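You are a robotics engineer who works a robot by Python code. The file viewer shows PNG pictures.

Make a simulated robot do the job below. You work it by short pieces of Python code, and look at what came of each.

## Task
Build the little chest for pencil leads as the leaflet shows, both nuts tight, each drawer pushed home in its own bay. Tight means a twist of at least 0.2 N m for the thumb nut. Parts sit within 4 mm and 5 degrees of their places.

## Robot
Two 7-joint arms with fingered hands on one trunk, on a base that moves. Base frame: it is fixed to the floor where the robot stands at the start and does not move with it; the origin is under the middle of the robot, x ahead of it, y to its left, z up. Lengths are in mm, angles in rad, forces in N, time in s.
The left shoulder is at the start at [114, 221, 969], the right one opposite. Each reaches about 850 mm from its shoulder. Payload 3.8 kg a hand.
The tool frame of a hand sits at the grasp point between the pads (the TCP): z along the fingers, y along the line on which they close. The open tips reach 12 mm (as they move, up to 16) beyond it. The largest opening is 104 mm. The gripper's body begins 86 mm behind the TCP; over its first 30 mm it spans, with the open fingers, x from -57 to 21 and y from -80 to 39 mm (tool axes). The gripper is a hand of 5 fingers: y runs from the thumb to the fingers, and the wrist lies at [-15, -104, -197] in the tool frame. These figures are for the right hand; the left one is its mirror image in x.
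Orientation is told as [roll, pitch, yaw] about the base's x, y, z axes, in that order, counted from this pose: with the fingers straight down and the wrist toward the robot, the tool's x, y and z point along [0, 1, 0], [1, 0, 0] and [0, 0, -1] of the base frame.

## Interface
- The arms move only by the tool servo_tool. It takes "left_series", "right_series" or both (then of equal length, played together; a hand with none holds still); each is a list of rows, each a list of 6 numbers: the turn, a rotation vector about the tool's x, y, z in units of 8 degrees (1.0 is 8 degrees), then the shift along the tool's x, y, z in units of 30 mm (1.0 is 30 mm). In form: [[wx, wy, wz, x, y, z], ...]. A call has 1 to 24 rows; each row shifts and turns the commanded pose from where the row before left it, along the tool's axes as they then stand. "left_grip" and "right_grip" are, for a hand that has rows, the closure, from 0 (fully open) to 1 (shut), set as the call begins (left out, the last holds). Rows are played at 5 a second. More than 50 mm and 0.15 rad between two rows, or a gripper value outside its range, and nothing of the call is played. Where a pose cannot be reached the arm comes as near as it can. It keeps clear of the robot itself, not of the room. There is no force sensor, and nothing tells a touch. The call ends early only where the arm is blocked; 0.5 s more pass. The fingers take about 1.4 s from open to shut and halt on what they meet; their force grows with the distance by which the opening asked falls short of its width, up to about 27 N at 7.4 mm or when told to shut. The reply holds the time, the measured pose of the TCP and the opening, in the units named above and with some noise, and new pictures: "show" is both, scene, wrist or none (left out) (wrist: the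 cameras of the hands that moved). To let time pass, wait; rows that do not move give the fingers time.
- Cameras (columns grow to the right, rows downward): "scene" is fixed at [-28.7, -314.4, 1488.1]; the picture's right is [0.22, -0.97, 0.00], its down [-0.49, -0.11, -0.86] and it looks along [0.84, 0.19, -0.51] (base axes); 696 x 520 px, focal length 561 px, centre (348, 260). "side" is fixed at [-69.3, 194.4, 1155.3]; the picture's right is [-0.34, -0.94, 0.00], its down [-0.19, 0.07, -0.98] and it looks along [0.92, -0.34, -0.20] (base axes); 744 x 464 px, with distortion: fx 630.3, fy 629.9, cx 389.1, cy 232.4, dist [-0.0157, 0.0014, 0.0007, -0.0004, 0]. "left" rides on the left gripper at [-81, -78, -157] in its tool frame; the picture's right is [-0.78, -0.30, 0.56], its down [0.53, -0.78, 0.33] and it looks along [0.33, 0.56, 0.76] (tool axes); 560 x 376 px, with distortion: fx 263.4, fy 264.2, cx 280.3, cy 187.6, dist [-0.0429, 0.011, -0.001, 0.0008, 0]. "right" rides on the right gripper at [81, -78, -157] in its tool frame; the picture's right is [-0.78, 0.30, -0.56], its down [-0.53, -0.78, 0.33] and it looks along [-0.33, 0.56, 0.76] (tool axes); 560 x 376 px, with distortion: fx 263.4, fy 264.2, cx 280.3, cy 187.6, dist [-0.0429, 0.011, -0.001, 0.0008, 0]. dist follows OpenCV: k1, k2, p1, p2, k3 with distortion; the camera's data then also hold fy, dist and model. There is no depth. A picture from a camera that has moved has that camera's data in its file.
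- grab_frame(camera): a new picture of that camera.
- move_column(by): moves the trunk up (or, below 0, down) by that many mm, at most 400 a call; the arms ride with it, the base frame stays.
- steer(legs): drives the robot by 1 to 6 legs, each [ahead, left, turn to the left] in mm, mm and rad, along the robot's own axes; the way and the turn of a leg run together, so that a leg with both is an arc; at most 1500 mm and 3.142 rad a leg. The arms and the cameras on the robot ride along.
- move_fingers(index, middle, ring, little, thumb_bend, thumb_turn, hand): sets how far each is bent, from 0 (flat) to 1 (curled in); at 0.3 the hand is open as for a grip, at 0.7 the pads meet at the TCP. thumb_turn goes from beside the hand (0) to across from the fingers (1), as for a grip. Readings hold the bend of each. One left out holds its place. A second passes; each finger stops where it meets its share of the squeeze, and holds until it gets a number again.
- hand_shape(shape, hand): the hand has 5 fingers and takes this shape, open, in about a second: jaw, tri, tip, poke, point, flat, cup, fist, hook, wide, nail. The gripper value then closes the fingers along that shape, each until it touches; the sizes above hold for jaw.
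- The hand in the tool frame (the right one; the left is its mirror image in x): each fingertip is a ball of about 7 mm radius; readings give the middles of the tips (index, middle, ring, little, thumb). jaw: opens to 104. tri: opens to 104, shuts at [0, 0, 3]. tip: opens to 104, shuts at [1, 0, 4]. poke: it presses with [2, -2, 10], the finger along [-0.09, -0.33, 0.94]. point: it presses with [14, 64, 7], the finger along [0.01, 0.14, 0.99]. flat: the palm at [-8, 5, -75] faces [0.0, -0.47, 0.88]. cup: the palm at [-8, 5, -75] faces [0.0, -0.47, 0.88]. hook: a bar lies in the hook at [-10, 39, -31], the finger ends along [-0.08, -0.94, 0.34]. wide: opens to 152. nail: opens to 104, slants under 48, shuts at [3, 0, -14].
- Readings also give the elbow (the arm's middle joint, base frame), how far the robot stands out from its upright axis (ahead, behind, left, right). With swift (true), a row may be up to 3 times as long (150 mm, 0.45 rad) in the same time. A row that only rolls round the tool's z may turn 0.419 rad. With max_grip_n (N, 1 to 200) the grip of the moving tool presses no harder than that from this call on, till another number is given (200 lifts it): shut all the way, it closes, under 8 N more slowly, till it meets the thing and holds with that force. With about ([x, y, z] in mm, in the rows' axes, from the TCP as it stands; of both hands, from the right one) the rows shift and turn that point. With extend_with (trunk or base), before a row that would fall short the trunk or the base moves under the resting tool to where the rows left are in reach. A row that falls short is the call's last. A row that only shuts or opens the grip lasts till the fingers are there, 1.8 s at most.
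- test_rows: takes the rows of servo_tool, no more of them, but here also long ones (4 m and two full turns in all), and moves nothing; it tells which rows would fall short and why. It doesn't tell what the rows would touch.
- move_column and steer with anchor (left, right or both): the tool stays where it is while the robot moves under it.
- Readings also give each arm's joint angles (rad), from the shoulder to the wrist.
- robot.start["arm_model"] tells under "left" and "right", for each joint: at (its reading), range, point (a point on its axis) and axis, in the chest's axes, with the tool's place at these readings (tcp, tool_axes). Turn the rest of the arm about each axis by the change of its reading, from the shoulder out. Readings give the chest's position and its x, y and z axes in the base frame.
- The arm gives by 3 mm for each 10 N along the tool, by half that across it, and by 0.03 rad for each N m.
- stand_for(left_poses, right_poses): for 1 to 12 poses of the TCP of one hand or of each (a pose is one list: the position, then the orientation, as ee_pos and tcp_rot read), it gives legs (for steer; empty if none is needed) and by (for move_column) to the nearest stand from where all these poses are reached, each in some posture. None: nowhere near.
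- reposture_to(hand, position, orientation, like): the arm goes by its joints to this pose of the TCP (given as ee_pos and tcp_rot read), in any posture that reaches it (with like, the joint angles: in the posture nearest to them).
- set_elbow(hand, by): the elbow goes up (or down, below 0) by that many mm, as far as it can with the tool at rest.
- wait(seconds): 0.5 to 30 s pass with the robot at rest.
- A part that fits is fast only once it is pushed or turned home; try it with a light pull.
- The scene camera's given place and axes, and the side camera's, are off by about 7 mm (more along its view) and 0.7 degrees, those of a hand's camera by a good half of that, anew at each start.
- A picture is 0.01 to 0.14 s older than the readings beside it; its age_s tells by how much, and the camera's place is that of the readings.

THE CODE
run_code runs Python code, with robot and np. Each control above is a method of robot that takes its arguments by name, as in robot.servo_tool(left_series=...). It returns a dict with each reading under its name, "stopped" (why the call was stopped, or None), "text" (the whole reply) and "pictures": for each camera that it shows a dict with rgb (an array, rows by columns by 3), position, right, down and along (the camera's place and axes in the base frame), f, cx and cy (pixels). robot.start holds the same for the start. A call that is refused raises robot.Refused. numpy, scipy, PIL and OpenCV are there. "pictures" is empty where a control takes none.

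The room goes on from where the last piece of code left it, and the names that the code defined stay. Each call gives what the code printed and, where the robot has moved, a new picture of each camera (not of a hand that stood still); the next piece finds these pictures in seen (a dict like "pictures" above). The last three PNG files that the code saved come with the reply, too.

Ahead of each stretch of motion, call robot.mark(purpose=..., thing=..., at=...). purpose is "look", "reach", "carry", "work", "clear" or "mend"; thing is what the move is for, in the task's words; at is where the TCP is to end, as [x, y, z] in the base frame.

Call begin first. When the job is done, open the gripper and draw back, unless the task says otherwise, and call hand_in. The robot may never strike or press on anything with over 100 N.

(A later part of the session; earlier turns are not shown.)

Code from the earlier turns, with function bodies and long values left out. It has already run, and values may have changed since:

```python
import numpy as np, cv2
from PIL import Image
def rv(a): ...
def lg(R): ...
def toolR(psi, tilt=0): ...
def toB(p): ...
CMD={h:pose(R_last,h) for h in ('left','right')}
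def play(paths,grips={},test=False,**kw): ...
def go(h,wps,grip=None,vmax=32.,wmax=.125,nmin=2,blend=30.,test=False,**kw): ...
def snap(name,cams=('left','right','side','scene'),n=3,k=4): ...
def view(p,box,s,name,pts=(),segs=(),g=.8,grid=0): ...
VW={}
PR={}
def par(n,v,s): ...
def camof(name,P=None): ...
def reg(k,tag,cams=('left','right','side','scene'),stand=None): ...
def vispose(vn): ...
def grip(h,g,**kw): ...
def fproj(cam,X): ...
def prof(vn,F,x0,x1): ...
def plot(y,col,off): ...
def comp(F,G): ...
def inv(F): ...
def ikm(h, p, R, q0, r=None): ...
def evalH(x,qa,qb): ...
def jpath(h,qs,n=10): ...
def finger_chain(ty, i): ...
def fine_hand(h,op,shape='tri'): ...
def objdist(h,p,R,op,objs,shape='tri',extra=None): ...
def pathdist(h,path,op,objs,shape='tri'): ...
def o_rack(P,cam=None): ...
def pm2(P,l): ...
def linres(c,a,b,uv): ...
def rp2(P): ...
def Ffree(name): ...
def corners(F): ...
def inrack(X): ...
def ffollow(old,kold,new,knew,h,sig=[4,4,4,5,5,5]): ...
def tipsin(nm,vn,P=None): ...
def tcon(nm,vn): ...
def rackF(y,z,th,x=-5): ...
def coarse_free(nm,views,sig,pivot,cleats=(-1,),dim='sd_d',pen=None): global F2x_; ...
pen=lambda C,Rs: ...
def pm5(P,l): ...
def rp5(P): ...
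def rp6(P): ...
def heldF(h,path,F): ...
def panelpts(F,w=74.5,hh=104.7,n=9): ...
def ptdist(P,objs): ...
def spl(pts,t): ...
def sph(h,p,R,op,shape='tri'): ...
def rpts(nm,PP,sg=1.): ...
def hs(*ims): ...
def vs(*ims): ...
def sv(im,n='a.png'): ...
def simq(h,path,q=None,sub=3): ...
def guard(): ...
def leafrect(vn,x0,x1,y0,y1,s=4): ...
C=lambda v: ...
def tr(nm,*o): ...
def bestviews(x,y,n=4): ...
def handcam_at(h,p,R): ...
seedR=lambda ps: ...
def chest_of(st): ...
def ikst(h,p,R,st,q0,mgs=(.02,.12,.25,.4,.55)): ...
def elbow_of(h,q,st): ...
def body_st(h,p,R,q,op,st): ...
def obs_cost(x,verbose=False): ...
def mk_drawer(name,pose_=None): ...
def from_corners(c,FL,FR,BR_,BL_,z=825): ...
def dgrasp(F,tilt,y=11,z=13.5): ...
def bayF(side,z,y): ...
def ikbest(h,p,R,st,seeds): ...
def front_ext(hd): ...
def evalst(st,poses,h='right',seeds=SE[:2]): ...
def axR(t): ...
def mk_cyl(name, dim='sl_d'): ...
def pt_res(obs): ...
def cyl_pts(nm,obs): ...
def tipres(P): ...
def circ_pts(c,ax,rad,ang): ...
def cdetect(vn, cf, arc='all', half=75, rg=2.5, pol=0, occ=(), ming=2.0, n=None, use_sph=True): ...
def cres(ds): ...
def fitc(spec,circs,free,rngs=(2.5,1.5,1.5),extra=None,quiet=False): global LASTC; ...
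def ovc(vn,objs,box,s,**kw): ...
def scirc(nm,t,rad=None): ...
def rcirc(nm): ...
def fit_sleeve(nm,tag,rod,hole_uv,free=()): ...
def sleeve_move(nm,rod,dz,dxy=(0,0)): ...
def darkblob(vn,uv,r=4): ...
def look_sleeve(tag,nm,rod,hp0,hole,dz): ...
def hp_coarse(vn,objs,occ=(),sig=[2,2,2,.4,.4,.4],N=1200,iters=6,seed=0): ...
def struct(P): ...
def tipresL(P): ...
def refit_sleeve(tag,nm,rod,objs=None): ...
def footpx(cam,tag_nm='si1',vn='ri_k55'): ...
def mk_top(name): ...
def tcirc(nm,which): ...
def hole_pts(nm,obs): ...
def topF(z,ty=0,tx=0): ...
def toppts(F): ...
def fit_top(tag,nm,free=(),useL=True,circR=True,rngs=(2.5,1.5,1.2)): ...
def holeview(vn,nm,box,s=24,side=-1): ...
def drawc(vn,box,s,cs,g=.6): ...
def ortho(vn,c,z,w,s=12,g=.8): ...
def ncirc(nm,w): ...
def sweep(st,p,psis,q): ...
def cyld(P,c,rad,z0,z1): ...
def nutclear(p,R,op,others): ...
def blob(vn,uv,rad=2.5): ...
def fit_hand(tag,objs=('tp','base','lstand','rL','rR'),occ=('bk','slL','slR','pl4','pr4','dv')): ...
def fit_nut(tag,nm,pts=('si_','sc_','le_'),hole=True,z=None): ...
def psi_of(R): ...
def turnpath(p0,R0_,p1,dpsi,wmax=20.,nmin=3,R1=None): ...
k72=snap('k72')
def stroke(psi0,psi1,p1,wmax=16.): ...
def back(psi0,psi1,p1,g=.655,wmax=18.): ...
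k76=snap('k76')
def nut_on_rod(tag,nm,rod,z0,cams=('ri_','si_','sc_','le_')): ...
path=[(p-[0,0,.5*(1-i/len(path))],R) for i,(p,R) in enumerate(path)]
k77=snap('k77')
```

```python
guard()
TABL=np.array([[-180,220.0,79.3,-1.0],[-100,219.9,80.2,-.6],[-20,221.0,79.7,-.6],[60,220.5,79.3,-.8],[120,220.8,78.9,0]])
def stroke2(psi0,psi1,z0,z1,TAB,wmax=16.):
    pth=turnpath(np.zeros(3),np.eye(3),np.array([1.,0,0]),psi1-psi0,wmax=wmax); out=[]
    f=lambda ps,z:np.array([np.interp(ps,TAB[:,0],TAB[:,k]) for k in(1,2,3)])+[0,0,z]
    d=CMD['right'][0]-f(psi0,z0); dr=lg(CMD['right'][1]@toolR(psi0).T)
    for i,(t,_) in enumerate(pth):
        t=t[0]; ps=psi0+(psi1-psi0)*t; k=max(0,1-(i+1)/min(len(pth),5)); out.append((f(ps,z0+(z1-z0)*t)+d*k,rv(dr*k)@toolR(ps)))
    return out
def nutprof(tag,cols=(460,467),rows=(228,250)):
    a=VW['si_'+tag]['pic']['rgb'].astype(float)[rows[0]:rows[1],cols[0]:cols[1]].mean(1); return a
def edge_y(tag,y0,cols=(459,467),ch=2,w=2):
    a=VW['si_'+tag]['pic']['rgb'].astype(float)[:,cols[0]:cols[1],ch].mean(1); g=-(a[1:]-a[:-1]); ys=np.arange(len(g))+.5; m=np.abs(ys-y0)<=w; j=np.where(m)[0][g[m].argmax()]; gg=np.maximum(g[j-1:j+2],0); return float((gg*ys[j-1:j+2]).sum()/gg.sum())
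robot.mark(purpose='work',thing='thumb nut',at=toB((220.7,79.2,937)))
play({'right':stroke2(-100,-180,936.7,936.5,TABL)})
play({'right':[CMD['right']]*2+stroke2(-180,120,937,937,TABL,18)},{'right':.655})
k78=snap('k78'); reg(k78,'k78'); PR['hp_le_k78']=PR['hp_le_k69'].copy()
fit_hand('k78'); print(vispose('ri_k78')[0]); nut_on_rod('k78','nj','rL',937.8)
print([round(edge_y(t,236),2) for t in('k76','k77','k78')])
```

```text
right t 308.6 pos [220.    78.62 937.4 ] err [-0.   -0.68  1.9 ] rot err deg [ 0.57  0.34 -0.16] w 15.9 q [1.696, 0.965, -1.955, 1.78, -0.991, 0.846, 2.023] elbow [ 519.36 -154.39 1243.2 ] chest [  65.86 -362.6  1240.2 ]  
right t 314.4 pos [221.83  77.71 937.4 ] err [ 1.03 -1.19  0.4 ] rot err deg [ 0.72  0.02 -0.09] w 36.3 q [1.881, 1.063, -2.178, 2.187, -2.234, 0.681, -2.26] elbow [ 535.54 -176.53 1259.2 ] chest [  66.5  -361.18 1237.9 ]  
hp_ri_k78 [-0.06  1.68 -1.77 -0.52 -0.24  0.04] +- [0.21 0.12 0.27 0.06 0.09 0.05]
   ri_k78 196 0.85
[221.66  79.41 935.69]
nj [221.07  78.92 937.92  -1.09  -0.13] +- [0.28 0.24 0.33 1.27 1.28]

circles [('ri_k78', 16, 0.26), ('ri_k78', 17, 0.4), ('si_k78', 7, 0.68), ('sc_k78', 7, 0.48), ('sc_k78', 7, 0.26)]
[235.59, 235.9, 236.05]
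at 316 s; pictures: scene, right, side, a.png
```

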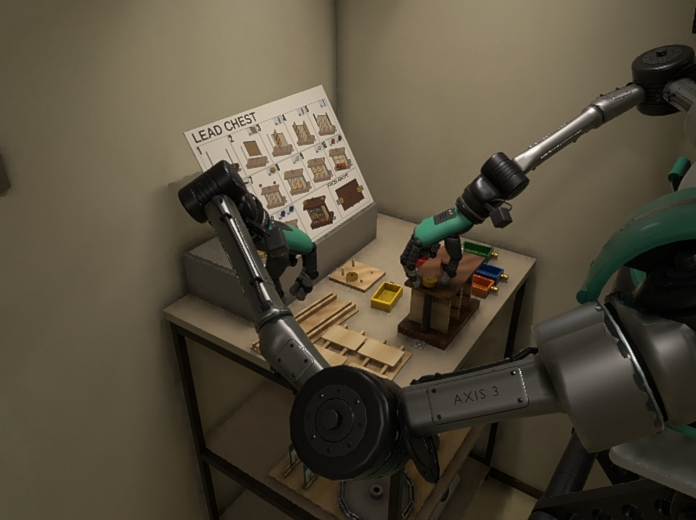

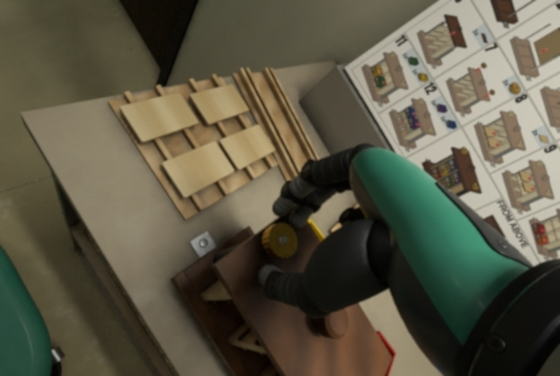

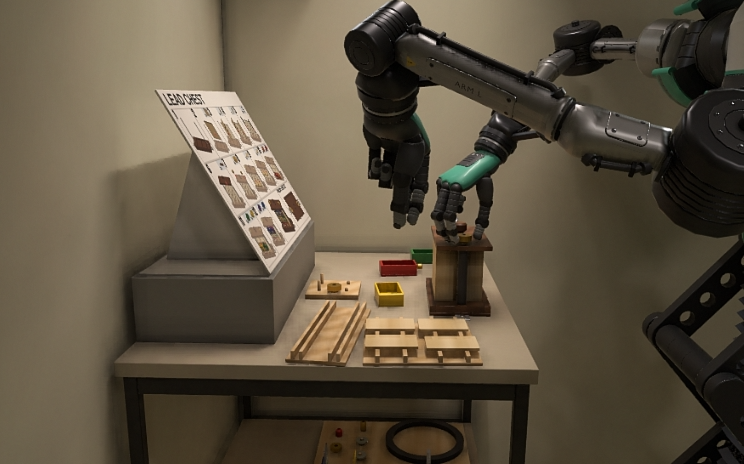

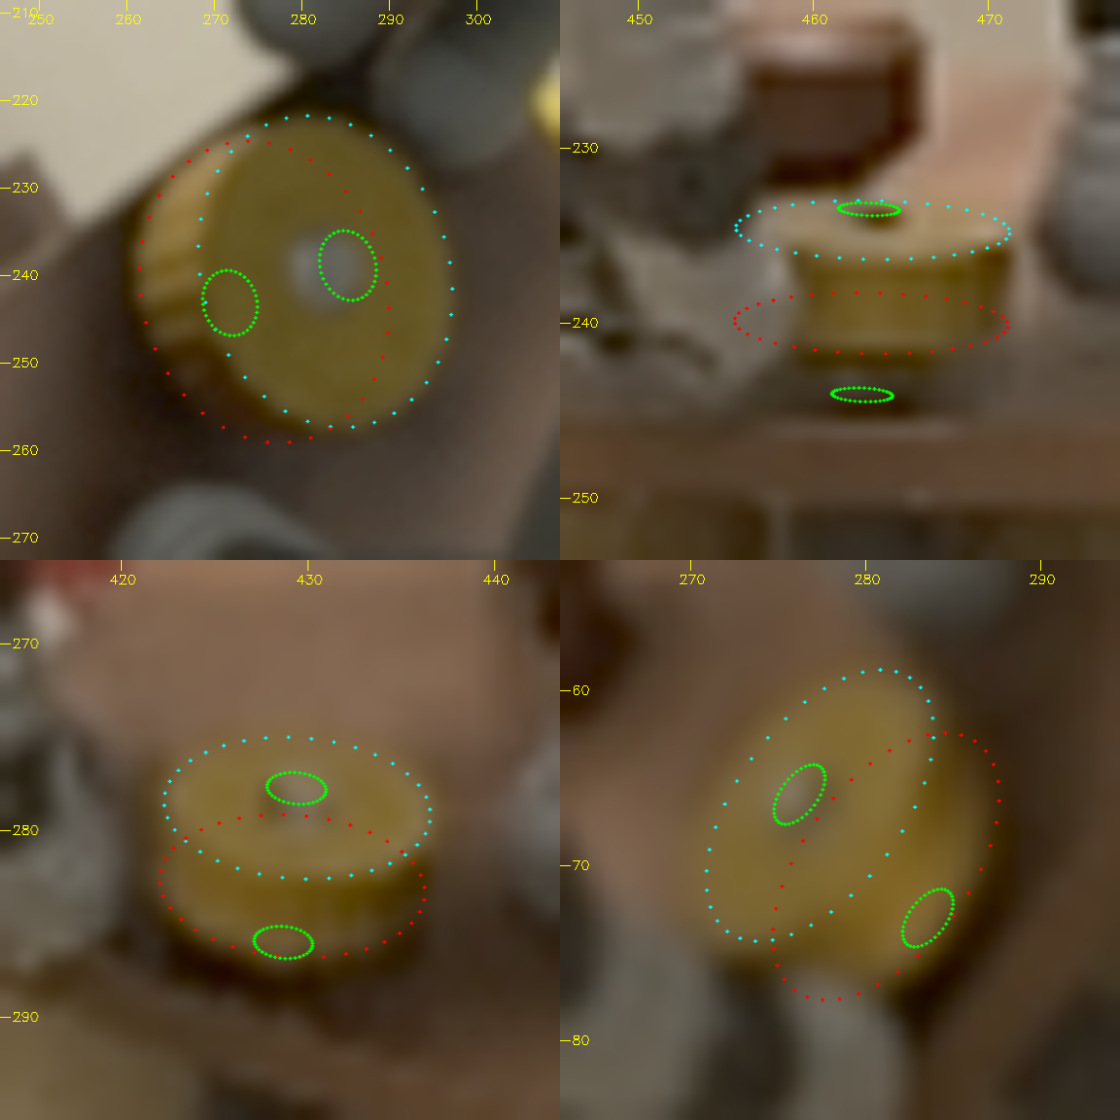

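```python
guard()
def cycle(z0,z1,TAB,hi=120,lo=-180,n=10,zb=None,rewind=True,wmax=16.):
    r=play({'right':[CMD['right']]*2+stroke2(hi,lo,z0,z1,TAB,wmax)},{'right':1.0},max_grip_n=n); print('   tips',np.array(r['right_fingertips'])[[0,1,4]].ravel())
    if r['stopped'] or not rewind: return r
    zb=zb or z1+.2
    return play({'right':[CMD['right']]*2+stroke2(lo,hi,z1,zb,TAB,18)},{'right':.655})
robot.mark(purpose='work',thing='thumb nut',at=toB((220.7,79.2,936)))
r=cycle(937,936.4,TABL)
k79=snap('k79',cams=('side',)); reg(k79,'k79'); print([round(edge_y(t,236.5),2) for t in('k78','k79')])
if not r['stopped']:
    r=cycle(936.6,936.0,TABL)
    k80=snap('k80'); reg(k80,'k80'); PR['hp_le_k80']=PR['hp_le_k69'].copy(); print(round(edge_y('k80',237),2))
    fit_hand('k80'); print(vispose('ri_k80')[0]); nut_on_rod('k80','nk','rL',936.3)
```

```text
right t 321.6 pos [221.96  79.36 936.6 ] err [1.96 0.06 1.2 ] rot err deg [0.8  0.23 0.07] w 18.0 q [1.674, 0.974, -1.923, 1.784, -1.016, 0.857, 2.032] elbow [ 522.66 -152.95 1235.9 ] chest [  66.43 -361.   1239.9 ]  
   tips [  8.5  14.5   4.1  -8.   15.4   3.6   0.6 -16.5   2.5]
right t 326.9 pos [222.2   79.87 936.2 ] err [ 1.4   0.97 -0.4 ] rot err deg [0.87 0.11 0.25] w 37.4 q [1.887, 1.065, -2.182, 2.185, -2.232, 0.672, -2.269] elbow [ 540.23 -177.66 1261.8 ] chest [  65.74 -360.29 1236.7 ]  
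[236.05, 236.58]
right t 333.9 pos [222.07  79.93 937.2 ] err [2.07 0.63 2.2 ] rot err deg [0.69 0.12 0.07] w 17.9 q [1.672, 0.972, -1.918, 1.782, -1.018, 0.864, 2.033] elbow [ 518.55 -154.8  1237.  ] chest [  66.44 -359.6  1238.3 ]  
   tips [  9.1  14.6   4.1  -7.8  14.8   4.6   1.3 -18.1   2.8]
right t 339.3 pos [222.26  79.15 936.9 ] err [1.46 0.25 0.7 ] rot err deg [ 0.7  -0.06 -0.15] w 35.7 q [1.868, 1.061, -2.171, 2.18, -2.243, 0.679, -2.26] elbow [ 538.33 -177.73 1259.7 ] chest [  66.52 -360.96 1240.4 ]  
237.01
hp_ri_k80 [-0.1   0.89 -1.74 -0.47 -0.27  0.1 ] +- [0.19 0.12 0.26 0.06 0.08 0.05]
   ri_k80 198 0.85
[221.89  80.26 934.76]
nk [221.28  79.05 936.14  -0.71   0.41] +- [0.28 0.25 0.33 1.3  1.31]

circles [('ri_k80', 16, 0.25), ('ri_k80', 17, 0.29), ('si_k80', 7, 0.63), ('sc_k80', 6, 0.65), ('sc_k80', 7, 0.36)]
at 341 s; pictures: scene, side, a.png
```

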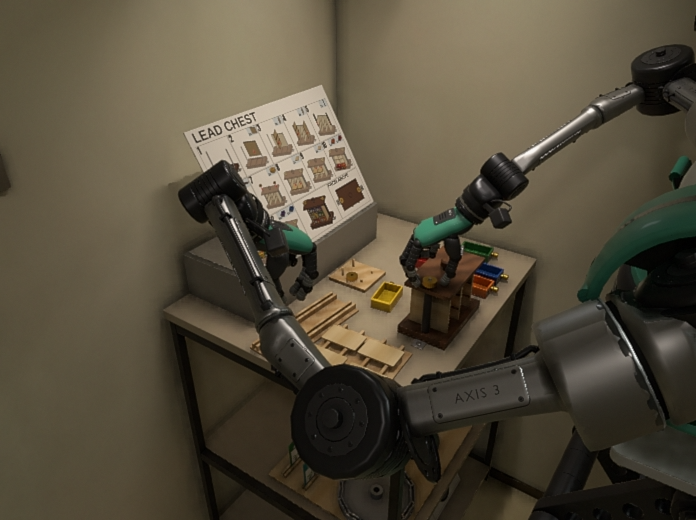

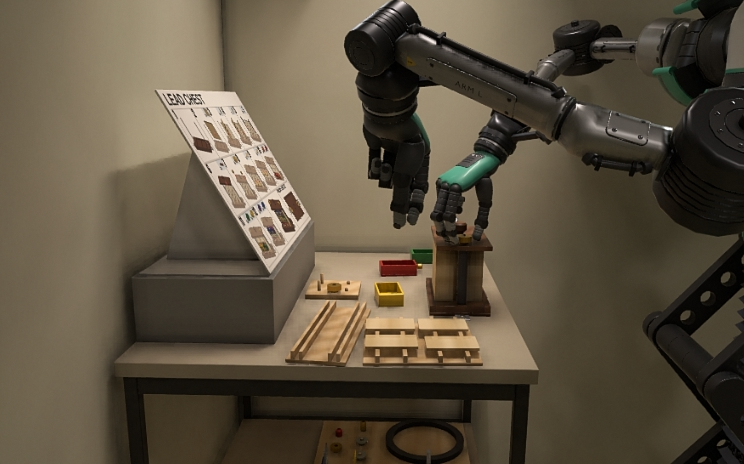

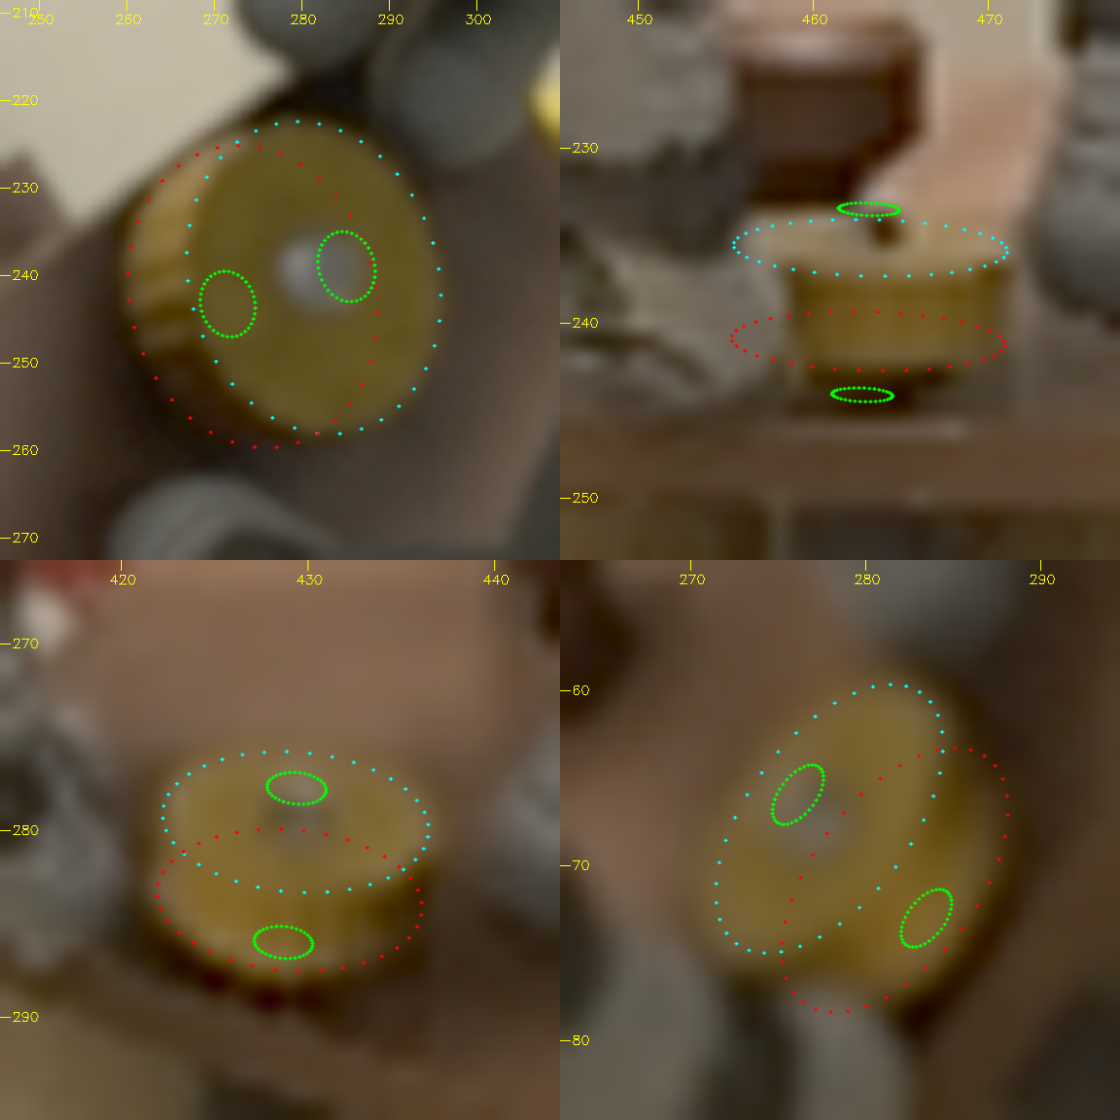

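```python
guard()
robot.mark(purpose='work',thing='thumb nut',at=toB((220.7,79.2,935.8)))
TABL[:,1]-=.4
r=cycle(936.2,935.6,TABL,zb=935.8)
k81=snap('k81'); reg(k81,'k81'); PR['hp_le_k81']=PR['hp_le_k69'].copy(); print(round(edge_y('k81',237.5),2))
fit_hand('k81'); print(vispose('ri_k81')[0]); nut_on_rod('k81','nl','rL',935.3)
ims=[view(camof('si_'+t),(448,228,478,252),18,None,(),g=.45,grid=10) for t in('k76','k78','k80','k81')]
Image.fromarray(np.vstack([np.hstack(ims[:2]),np.hstack(ims[2:])])).save('b.png')
```

```text
right t 346.4 pos [222.41  78.46 936.8 ] err [ 2.81 -0.84  2.2 ] rot err deg [0.63 0.17 0.18] w 18.8 q [1.674, 0.972, -1.918, 1.782, -1.018, 0.867, 2.033] elbow [ 520.66 -154.44 1232.5 ] chest [  67.43 -361.37 1237.6 ]  
   tips [  9.3  14.7   3.4  -8.3  15.3   3.5  -1.1 -16.6   2.5]
right t 351.7 pos [222.14  78.89 936.1 ] err [ 1.74 -0.01  0.3 ] rot err deg [0.91 0.26 0.36] w 36.9 q [1.887, 1.065, -2.187, 2.185, -2.238, 0.665, -2.267] elbow [ 536.92 -176.23 1260.3 ] chest [  67.57 -360.89 1238.1 ]  
237.67
hp_ri_k81 [-0.11  1.28 -1.14 -0.36 -0.14  0.07] +- [0.18 0.13 0.28 0.06 0.08 0.05]
   ri_k81 196 0.78
[221.97  80.25 934.92]
nl [221.23  79.03 935.36  -1.48   1.49] +- [0.28 0.25 0.32 1.29 1.23]

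circles [('ri_k81', 16, 0.21), ('ri_k81', 16, 0.3), ('si_k81', 7, 1.05), ('sc_k81', 7, 0.44), ('sc_k81', 7, 0.39)]
at 353 s; pictures: scene, side, a.png, b.png
```

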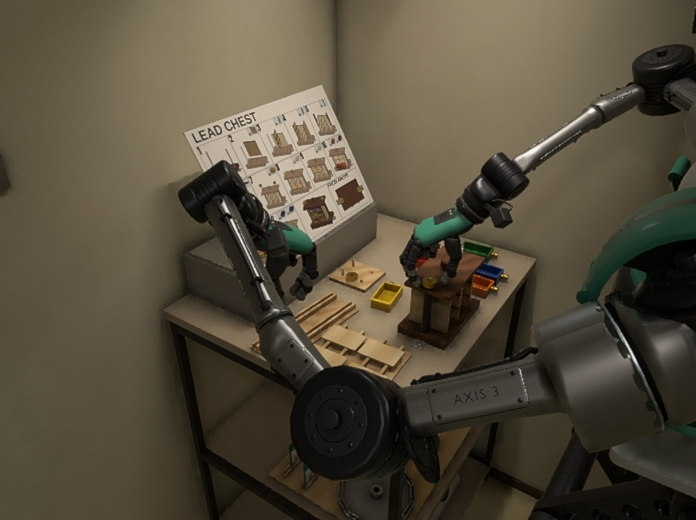

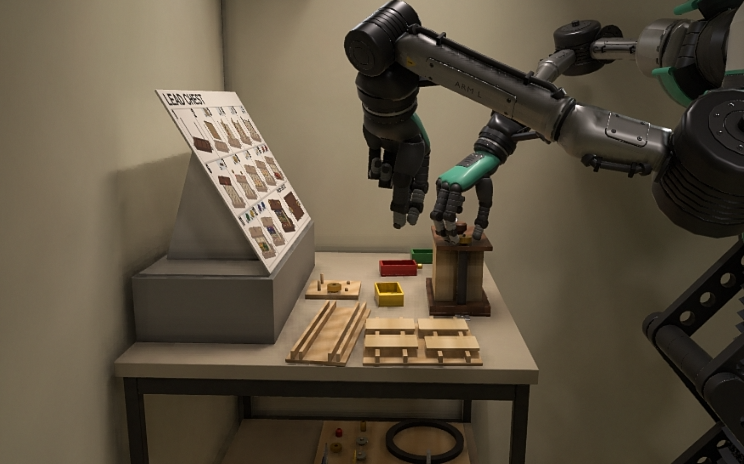

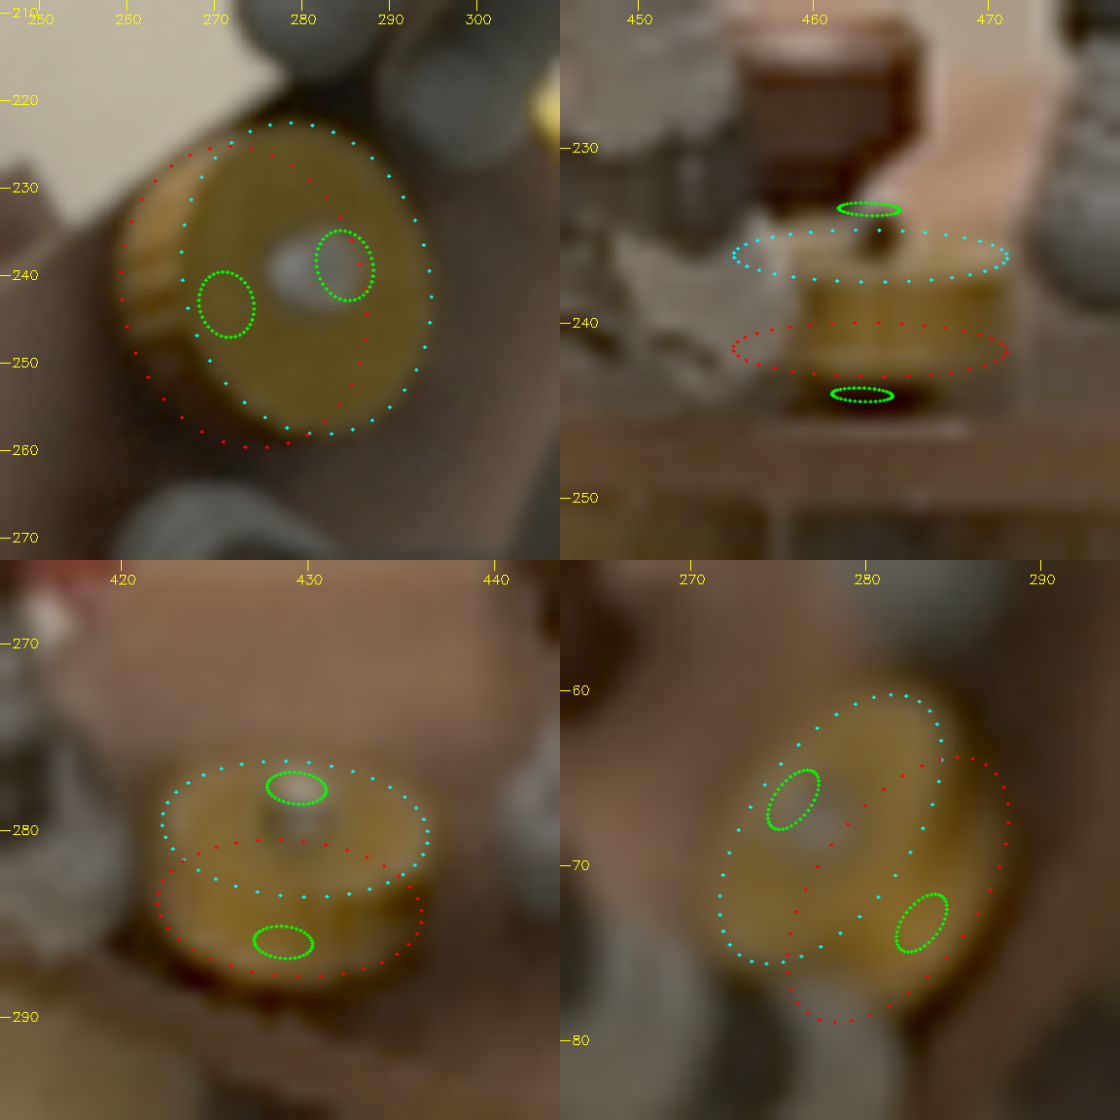

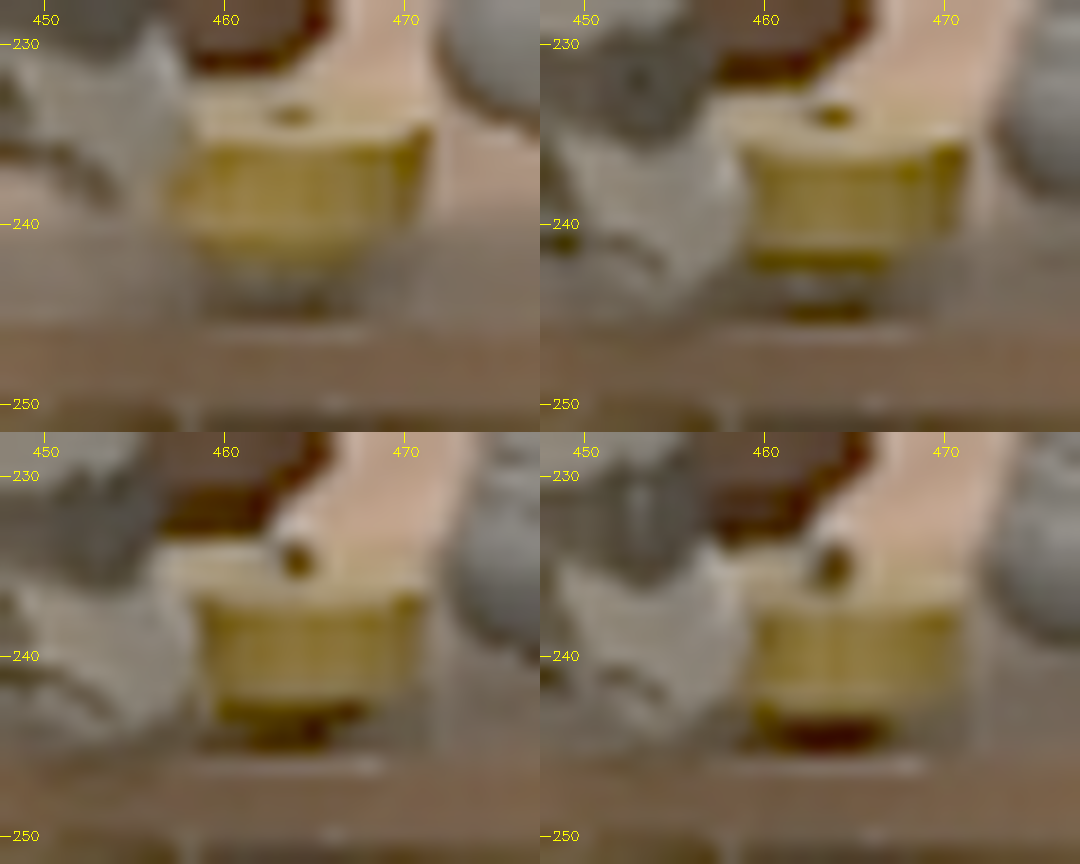

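```python
guard()
robot.mark(purpose='work',thing='thumb nut',at=toB((220.7,79.2,935.3)))
r=cycle(935.8,935.2,TABL,zb=935.3)
k82=snap('k82'); reg(k82,'k82'); PR['hp_le_k82']=PR['hp_le_k69'].copy(); print(round(edge_y('k82',238),2))
fit_hand('k82'); print(vispose('ri_k82')[0]); nut_on_rod('k82','nm','rL',934.6)
ims=[view(camof('si_'+t),(448,228,478,252),18,None,(),g=.45,grid=10) for t in('k78','k80','k81','k82')]
Image.fromarray(np.vstack([np.hstack(ims[:2]),np.hstack(ims[2:])])).save('b.png')
```

```text
right t 358.7 pos [222.07  79.93 935.1 ] err [2.47 0.63 0.9 ] rot err deg [0.51 0.17 0.58] w 17.4 q [1.696, 0.967, -1.941, 1.777, -0.993, 0.866, 2.016] elbow [ 523.36 -152.26 1235.8 ] chest [  66.29 -361.48 1235.9 ]  
   tips [  8.2  15.9   4.   -8.5  15.2   3.6  -2.  -17.2   2.6]
right t 364.2 pos [222.28  76.81 935.9 ] err [ 1.88 -2.09  0.6 ] rot err deg [ 0.75 -0.03  0.54] w 34.9 q [1.866, 1.065, -2.168, 2.183, -2.234, 0.679, -2.276] elbow [ 536.79 -178.73 1260.3 ] chest [  65.59 -360.46 1238.3 ]  
237.89
hp_ri_k82 [ 0.17  0.75 -2.91 -0.02 -0.14 -0.1 ] +- [0.17 0.14 0.24 0.07 0.08 0.05]
   ri_k82 167 0.91
[222.66  77.85 932.92]
nm [220.31  79.69 935.19   1.02   1.29] +- [0.3  0.28 0.32 1.46 1.3 ]

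circles [('ri_k82', 6, 0.57), ('ri_k82', 6, 1.5), ('si_k82', 7, 0.34), ('sc_k82', 7, 0.59), ('sc_k82', 7, 0.67)]
at 366 s; pictures: scene, side, a.png, b.png
```

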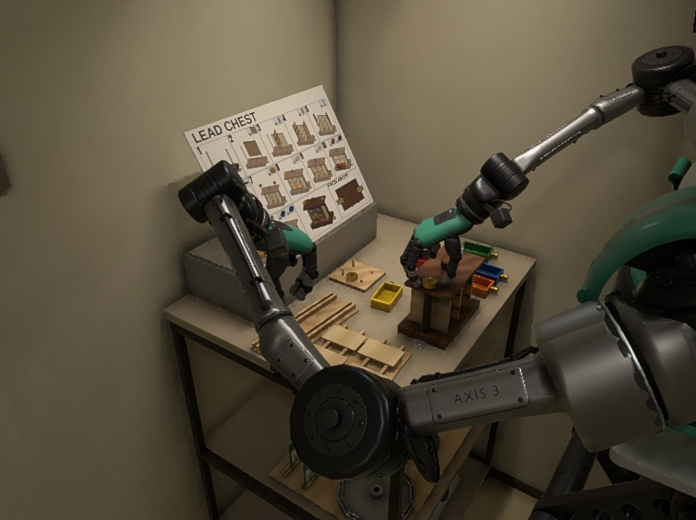

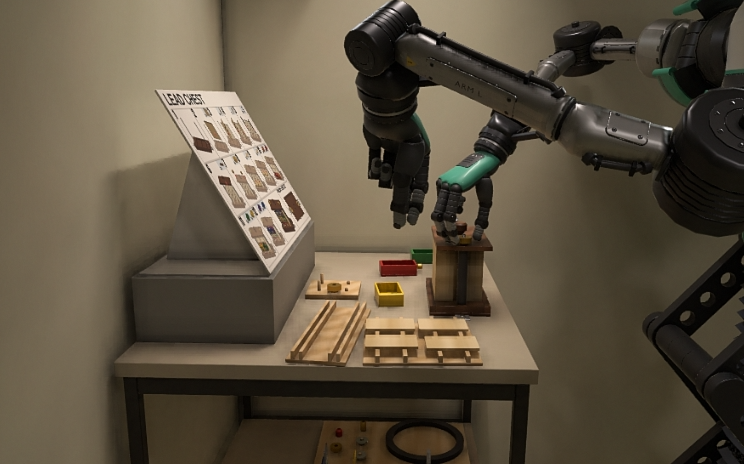

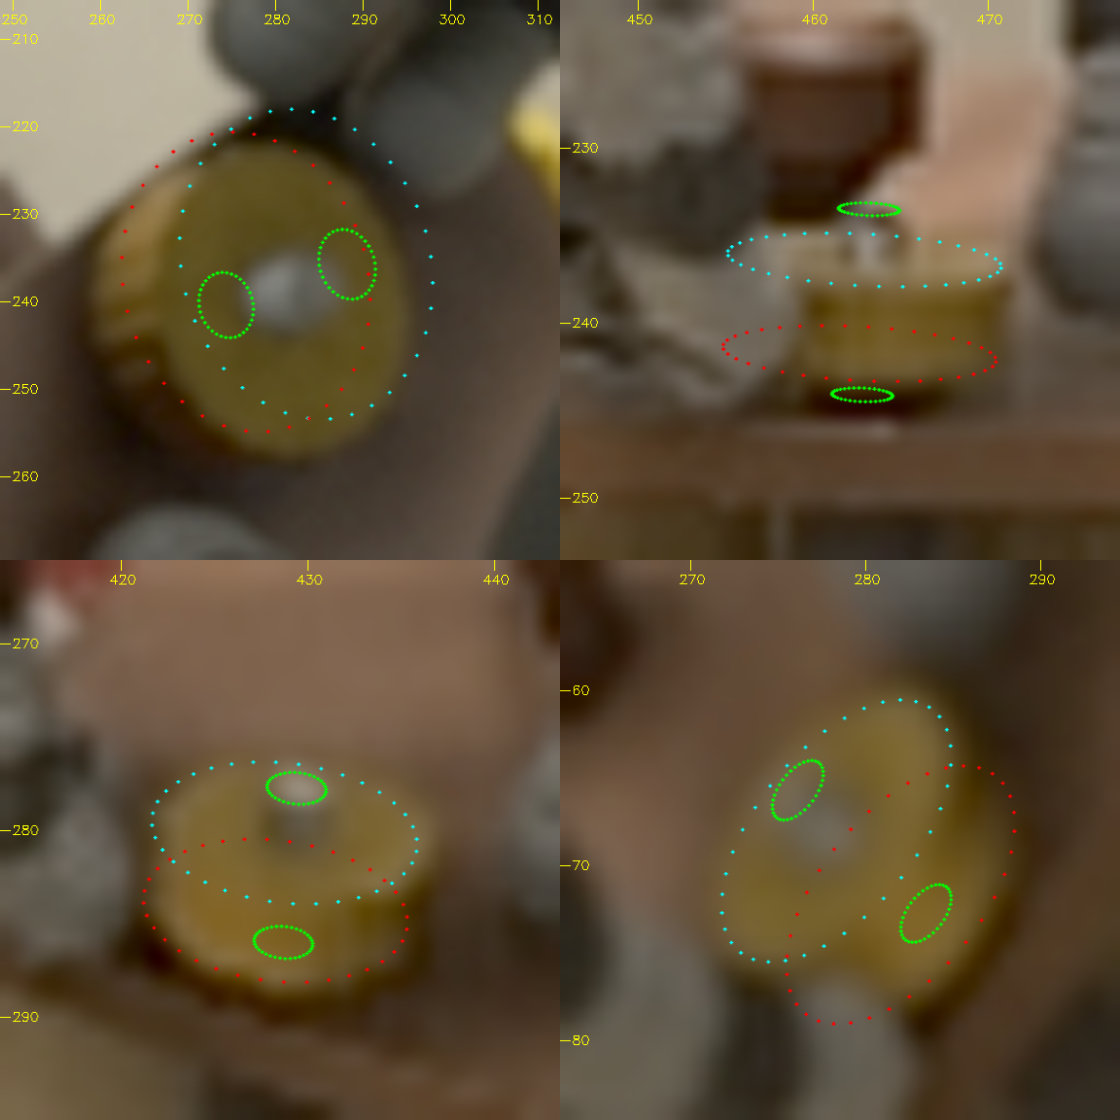

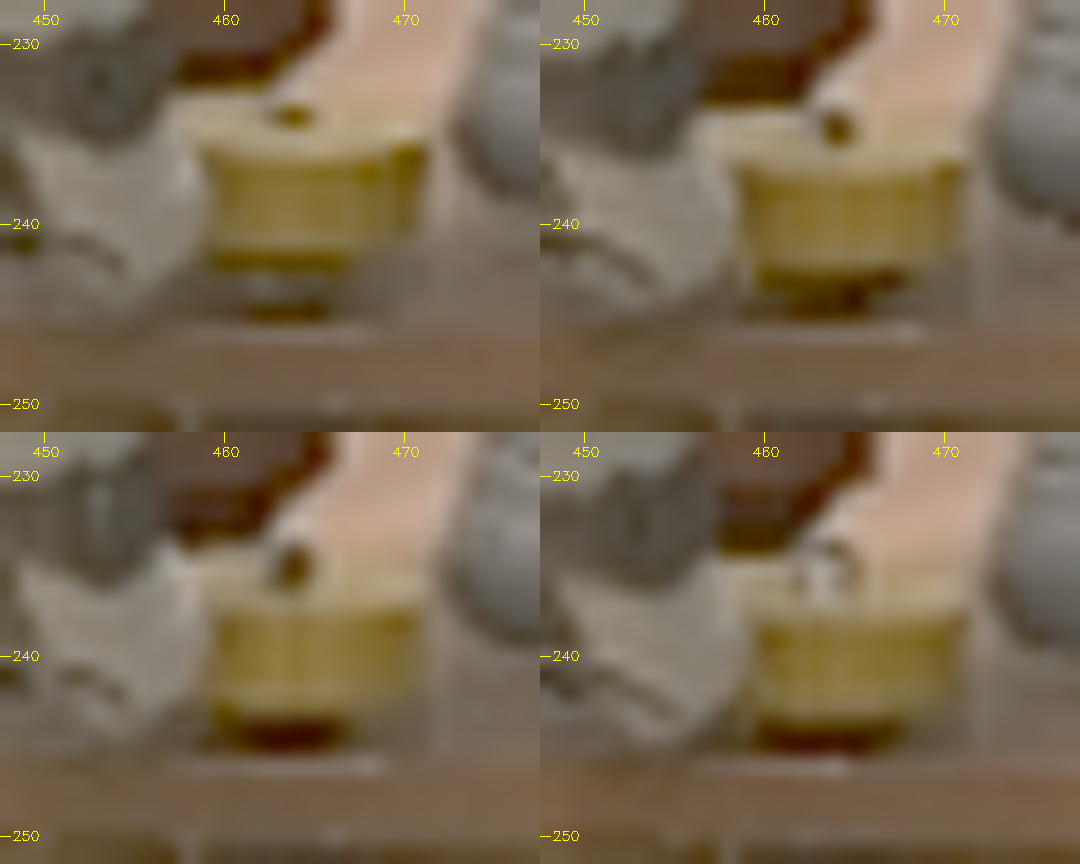

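```python
guard()
robot.mark(purpose='work',thing='thumb nut',at=toB((220.7,79.2,935.3)))
r=play({'right':[CMD['right']]*3+stroke2(120,60,935.5,935.6,TABL,7)},{'right':1.0},max_grip_n=200); print(np.array(r['right_fingertips'])[[0,1,4]].ravel(),r['right_bend'])
k83=snap('k83'); reg(k83,'k83'); PR['hp_le_k83']=PR['hp_le_k69'].copy(); print(round(edge_y('k83',238),2))
fit_hand('k83'); pv,Rv=vispose('ri_k83'); print(pv,np.degrees(lg(Rv@CMD['right'][1].T)))
pv,Rv=vispose('ri_k72'); print('k72',np.degrees(lg(Rv@k72['cmd']['right'][1].T)))
nut_on_rod('k83','nn','rL',934.6)
```

```text
right t 369.7 pos [220.93  78.12 936.3 ] err [ 0.83 -1.18  1.5 ] rot err deg [0.65 0.09 0.78] w 15.1 q [1.662, 0.778, -1.941, 2.175, -2.374, 1.515, -1.138] elbow [ 485.01 -109.05 1232.5 ] chest [  64.97 -360.8  1239.5 ]  
[ 10.5  14.5   3.3 -10.2  14.1   4.3  -3.4 -13.6   1.9] [0.65, 0.65, 1.0, 1.0, 0.64, 1.0]
237.5
hp_ri_k83 [-0.72  0.28  0.47 -0.08 -0.02 -0.05] +- [0.17 0.09 0.25 0.06 0.08 0.04]
   ri_k83 240 0.44
[220.32  78.4  936.77] [0.58 0.13 0.68]
k72 [ 0.75  0.04 -0.05]
nn [221.3   79.16 934.85   0.02   0.74] +- [0.27 0.25 0.35 1.59 1.07]

circles [('ri_k83', 11, 0.69), ('ri_k83', 15, 0.25), ('si_k83', 6, 0.7), ('sc_k83', 6, 1.16), ('sc_k83', 6, 0.99)]
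at 371 s; pictures: scene, right, side, a.png
```

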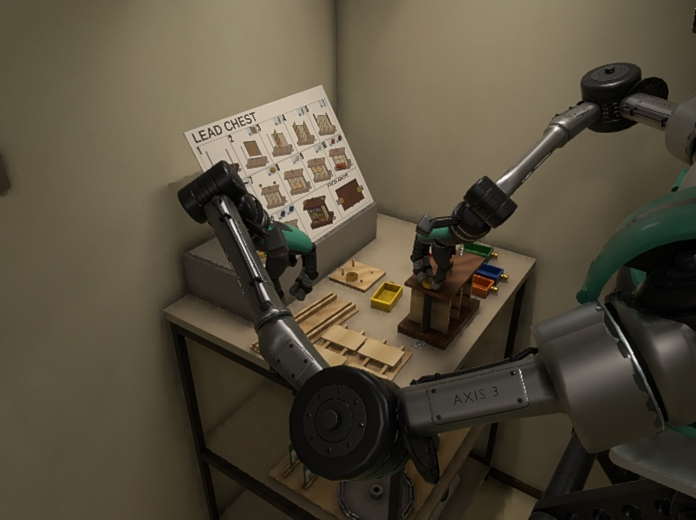

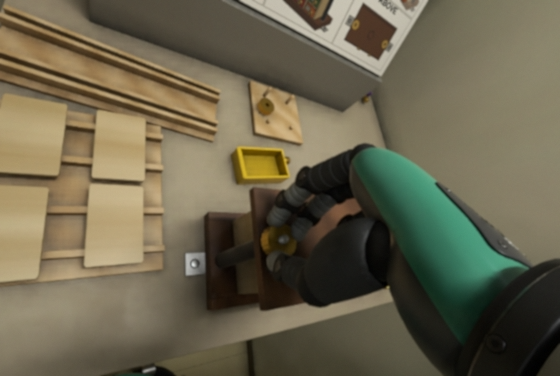

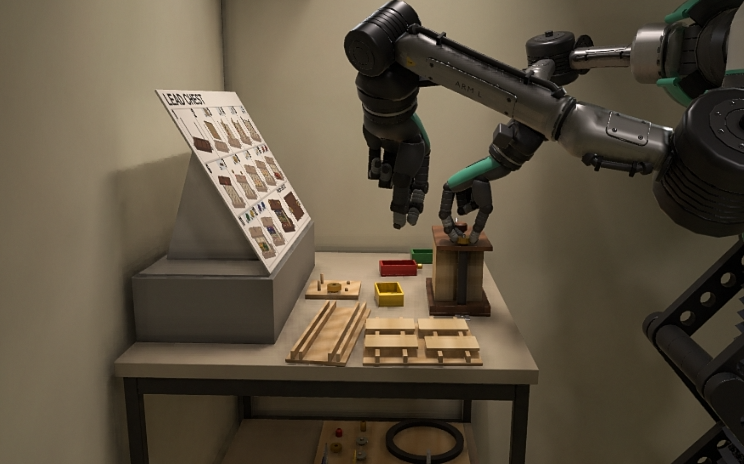

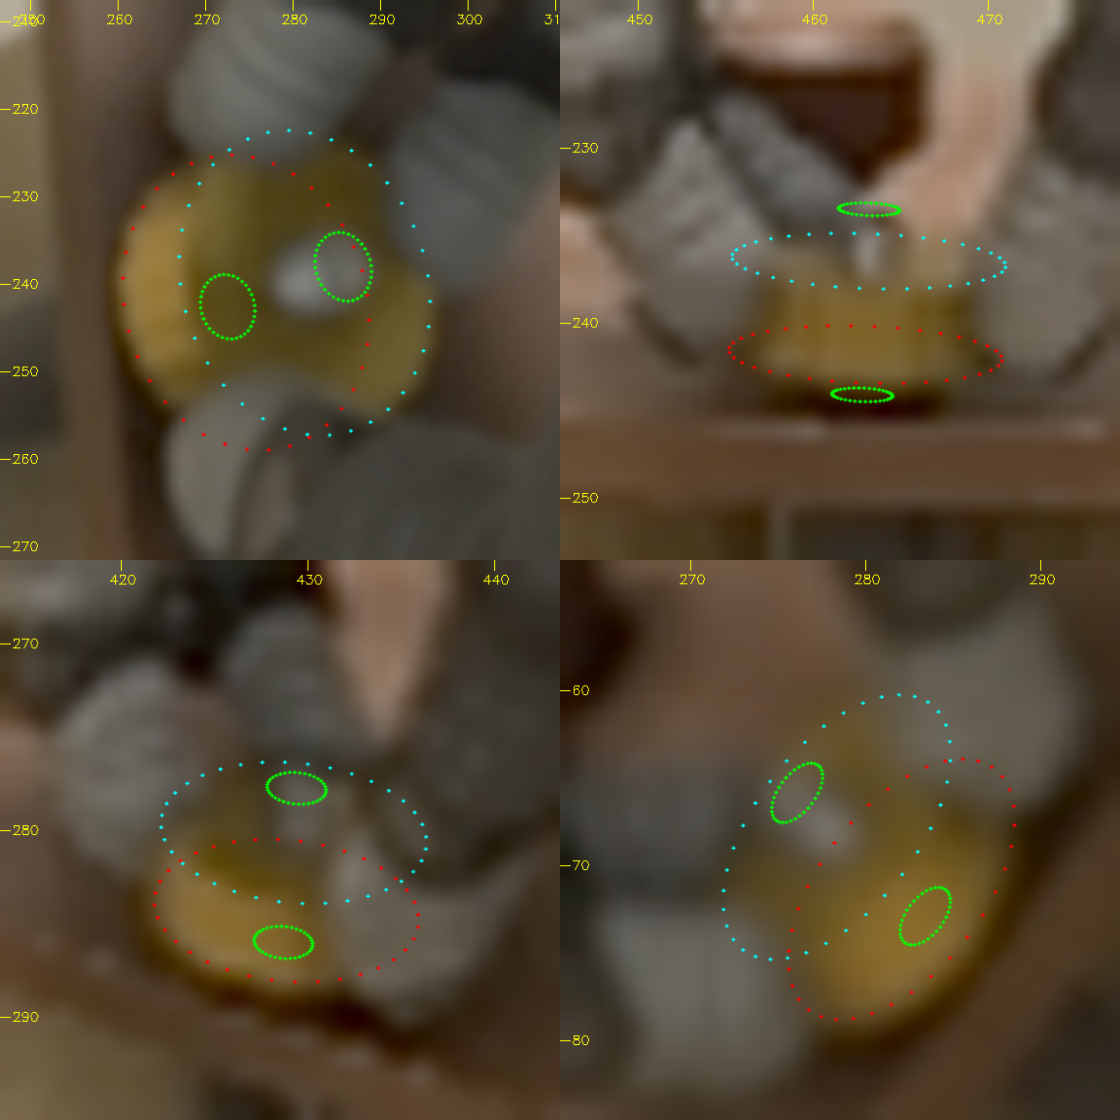

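```python
guard()
robot.mark(purpose='work',thing='thumb nut',at=toB((220.7,79.2,935.3)))
r=play({'right':stroke2(60,25,935.6,935.3,TABL,7)}); print(np.array(r['right_fingertips'])[[0,1,4]].ravel(),r['right_bend'])
k84=snap('k84'); reg(k84,'k84'); PR['hp_le_k84']=PR['hp_le_k69'].copy()
fit_hand('k84'); pv,Rv=vispose('ri_k84'); print(pv,np.degrees(lg(Rv@CMD['right'][1].T)))
ims=[view(camof(c+t),b,18,None,(),g=.5,grid=10) for c,b in(('sc_',(415,268,445,292)),('le_',(263,57,293,81))) for t in('k83','k84')]
Image.fromarray(np.vstack([np.hstack(ims[:2]),np.hstack(ims[2:])])).save('b.png')
ims=[view(camof('ri_'+t),(250,205,310,275),9,None,(),g=.6,grid=10) for t in('k83','k84')]; Image.fromarray(np.hstack(ims)).save('a.png')
```

```text
right t 373.0 pos [222.06  77.69 935.9 ] err [ 1.74 -1.79  1.31] rot err deg [ 0.97 -0.17  0.95] w 14.4 q [1.58, 0.586, -1.834, 1.963, -2.131, 1.836, -0.661] elbow [ 436.13  -76.83 1215.7 ] chest [  66.23 -362.46 1240.2 ]  
[  7.   15.    2.9  -8.4  13.9   3.4  -4.4 -14.8   2.2] [0.65, 0.65, 1.0, 1.0, 0.63, 1.0]
hp_ri_k84 [ 1.32 -1.17  1.33 -0.23  0.26 -0.04] +- [0.2  0.15 0.33 0.08 0.08 0.04]
   ri_k84 154 0.49
[223.5   76.63 937.07] [0.52 0.24 0.7 ]
at 374 s; pictures: scene, right, side, b.png, a.png
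```

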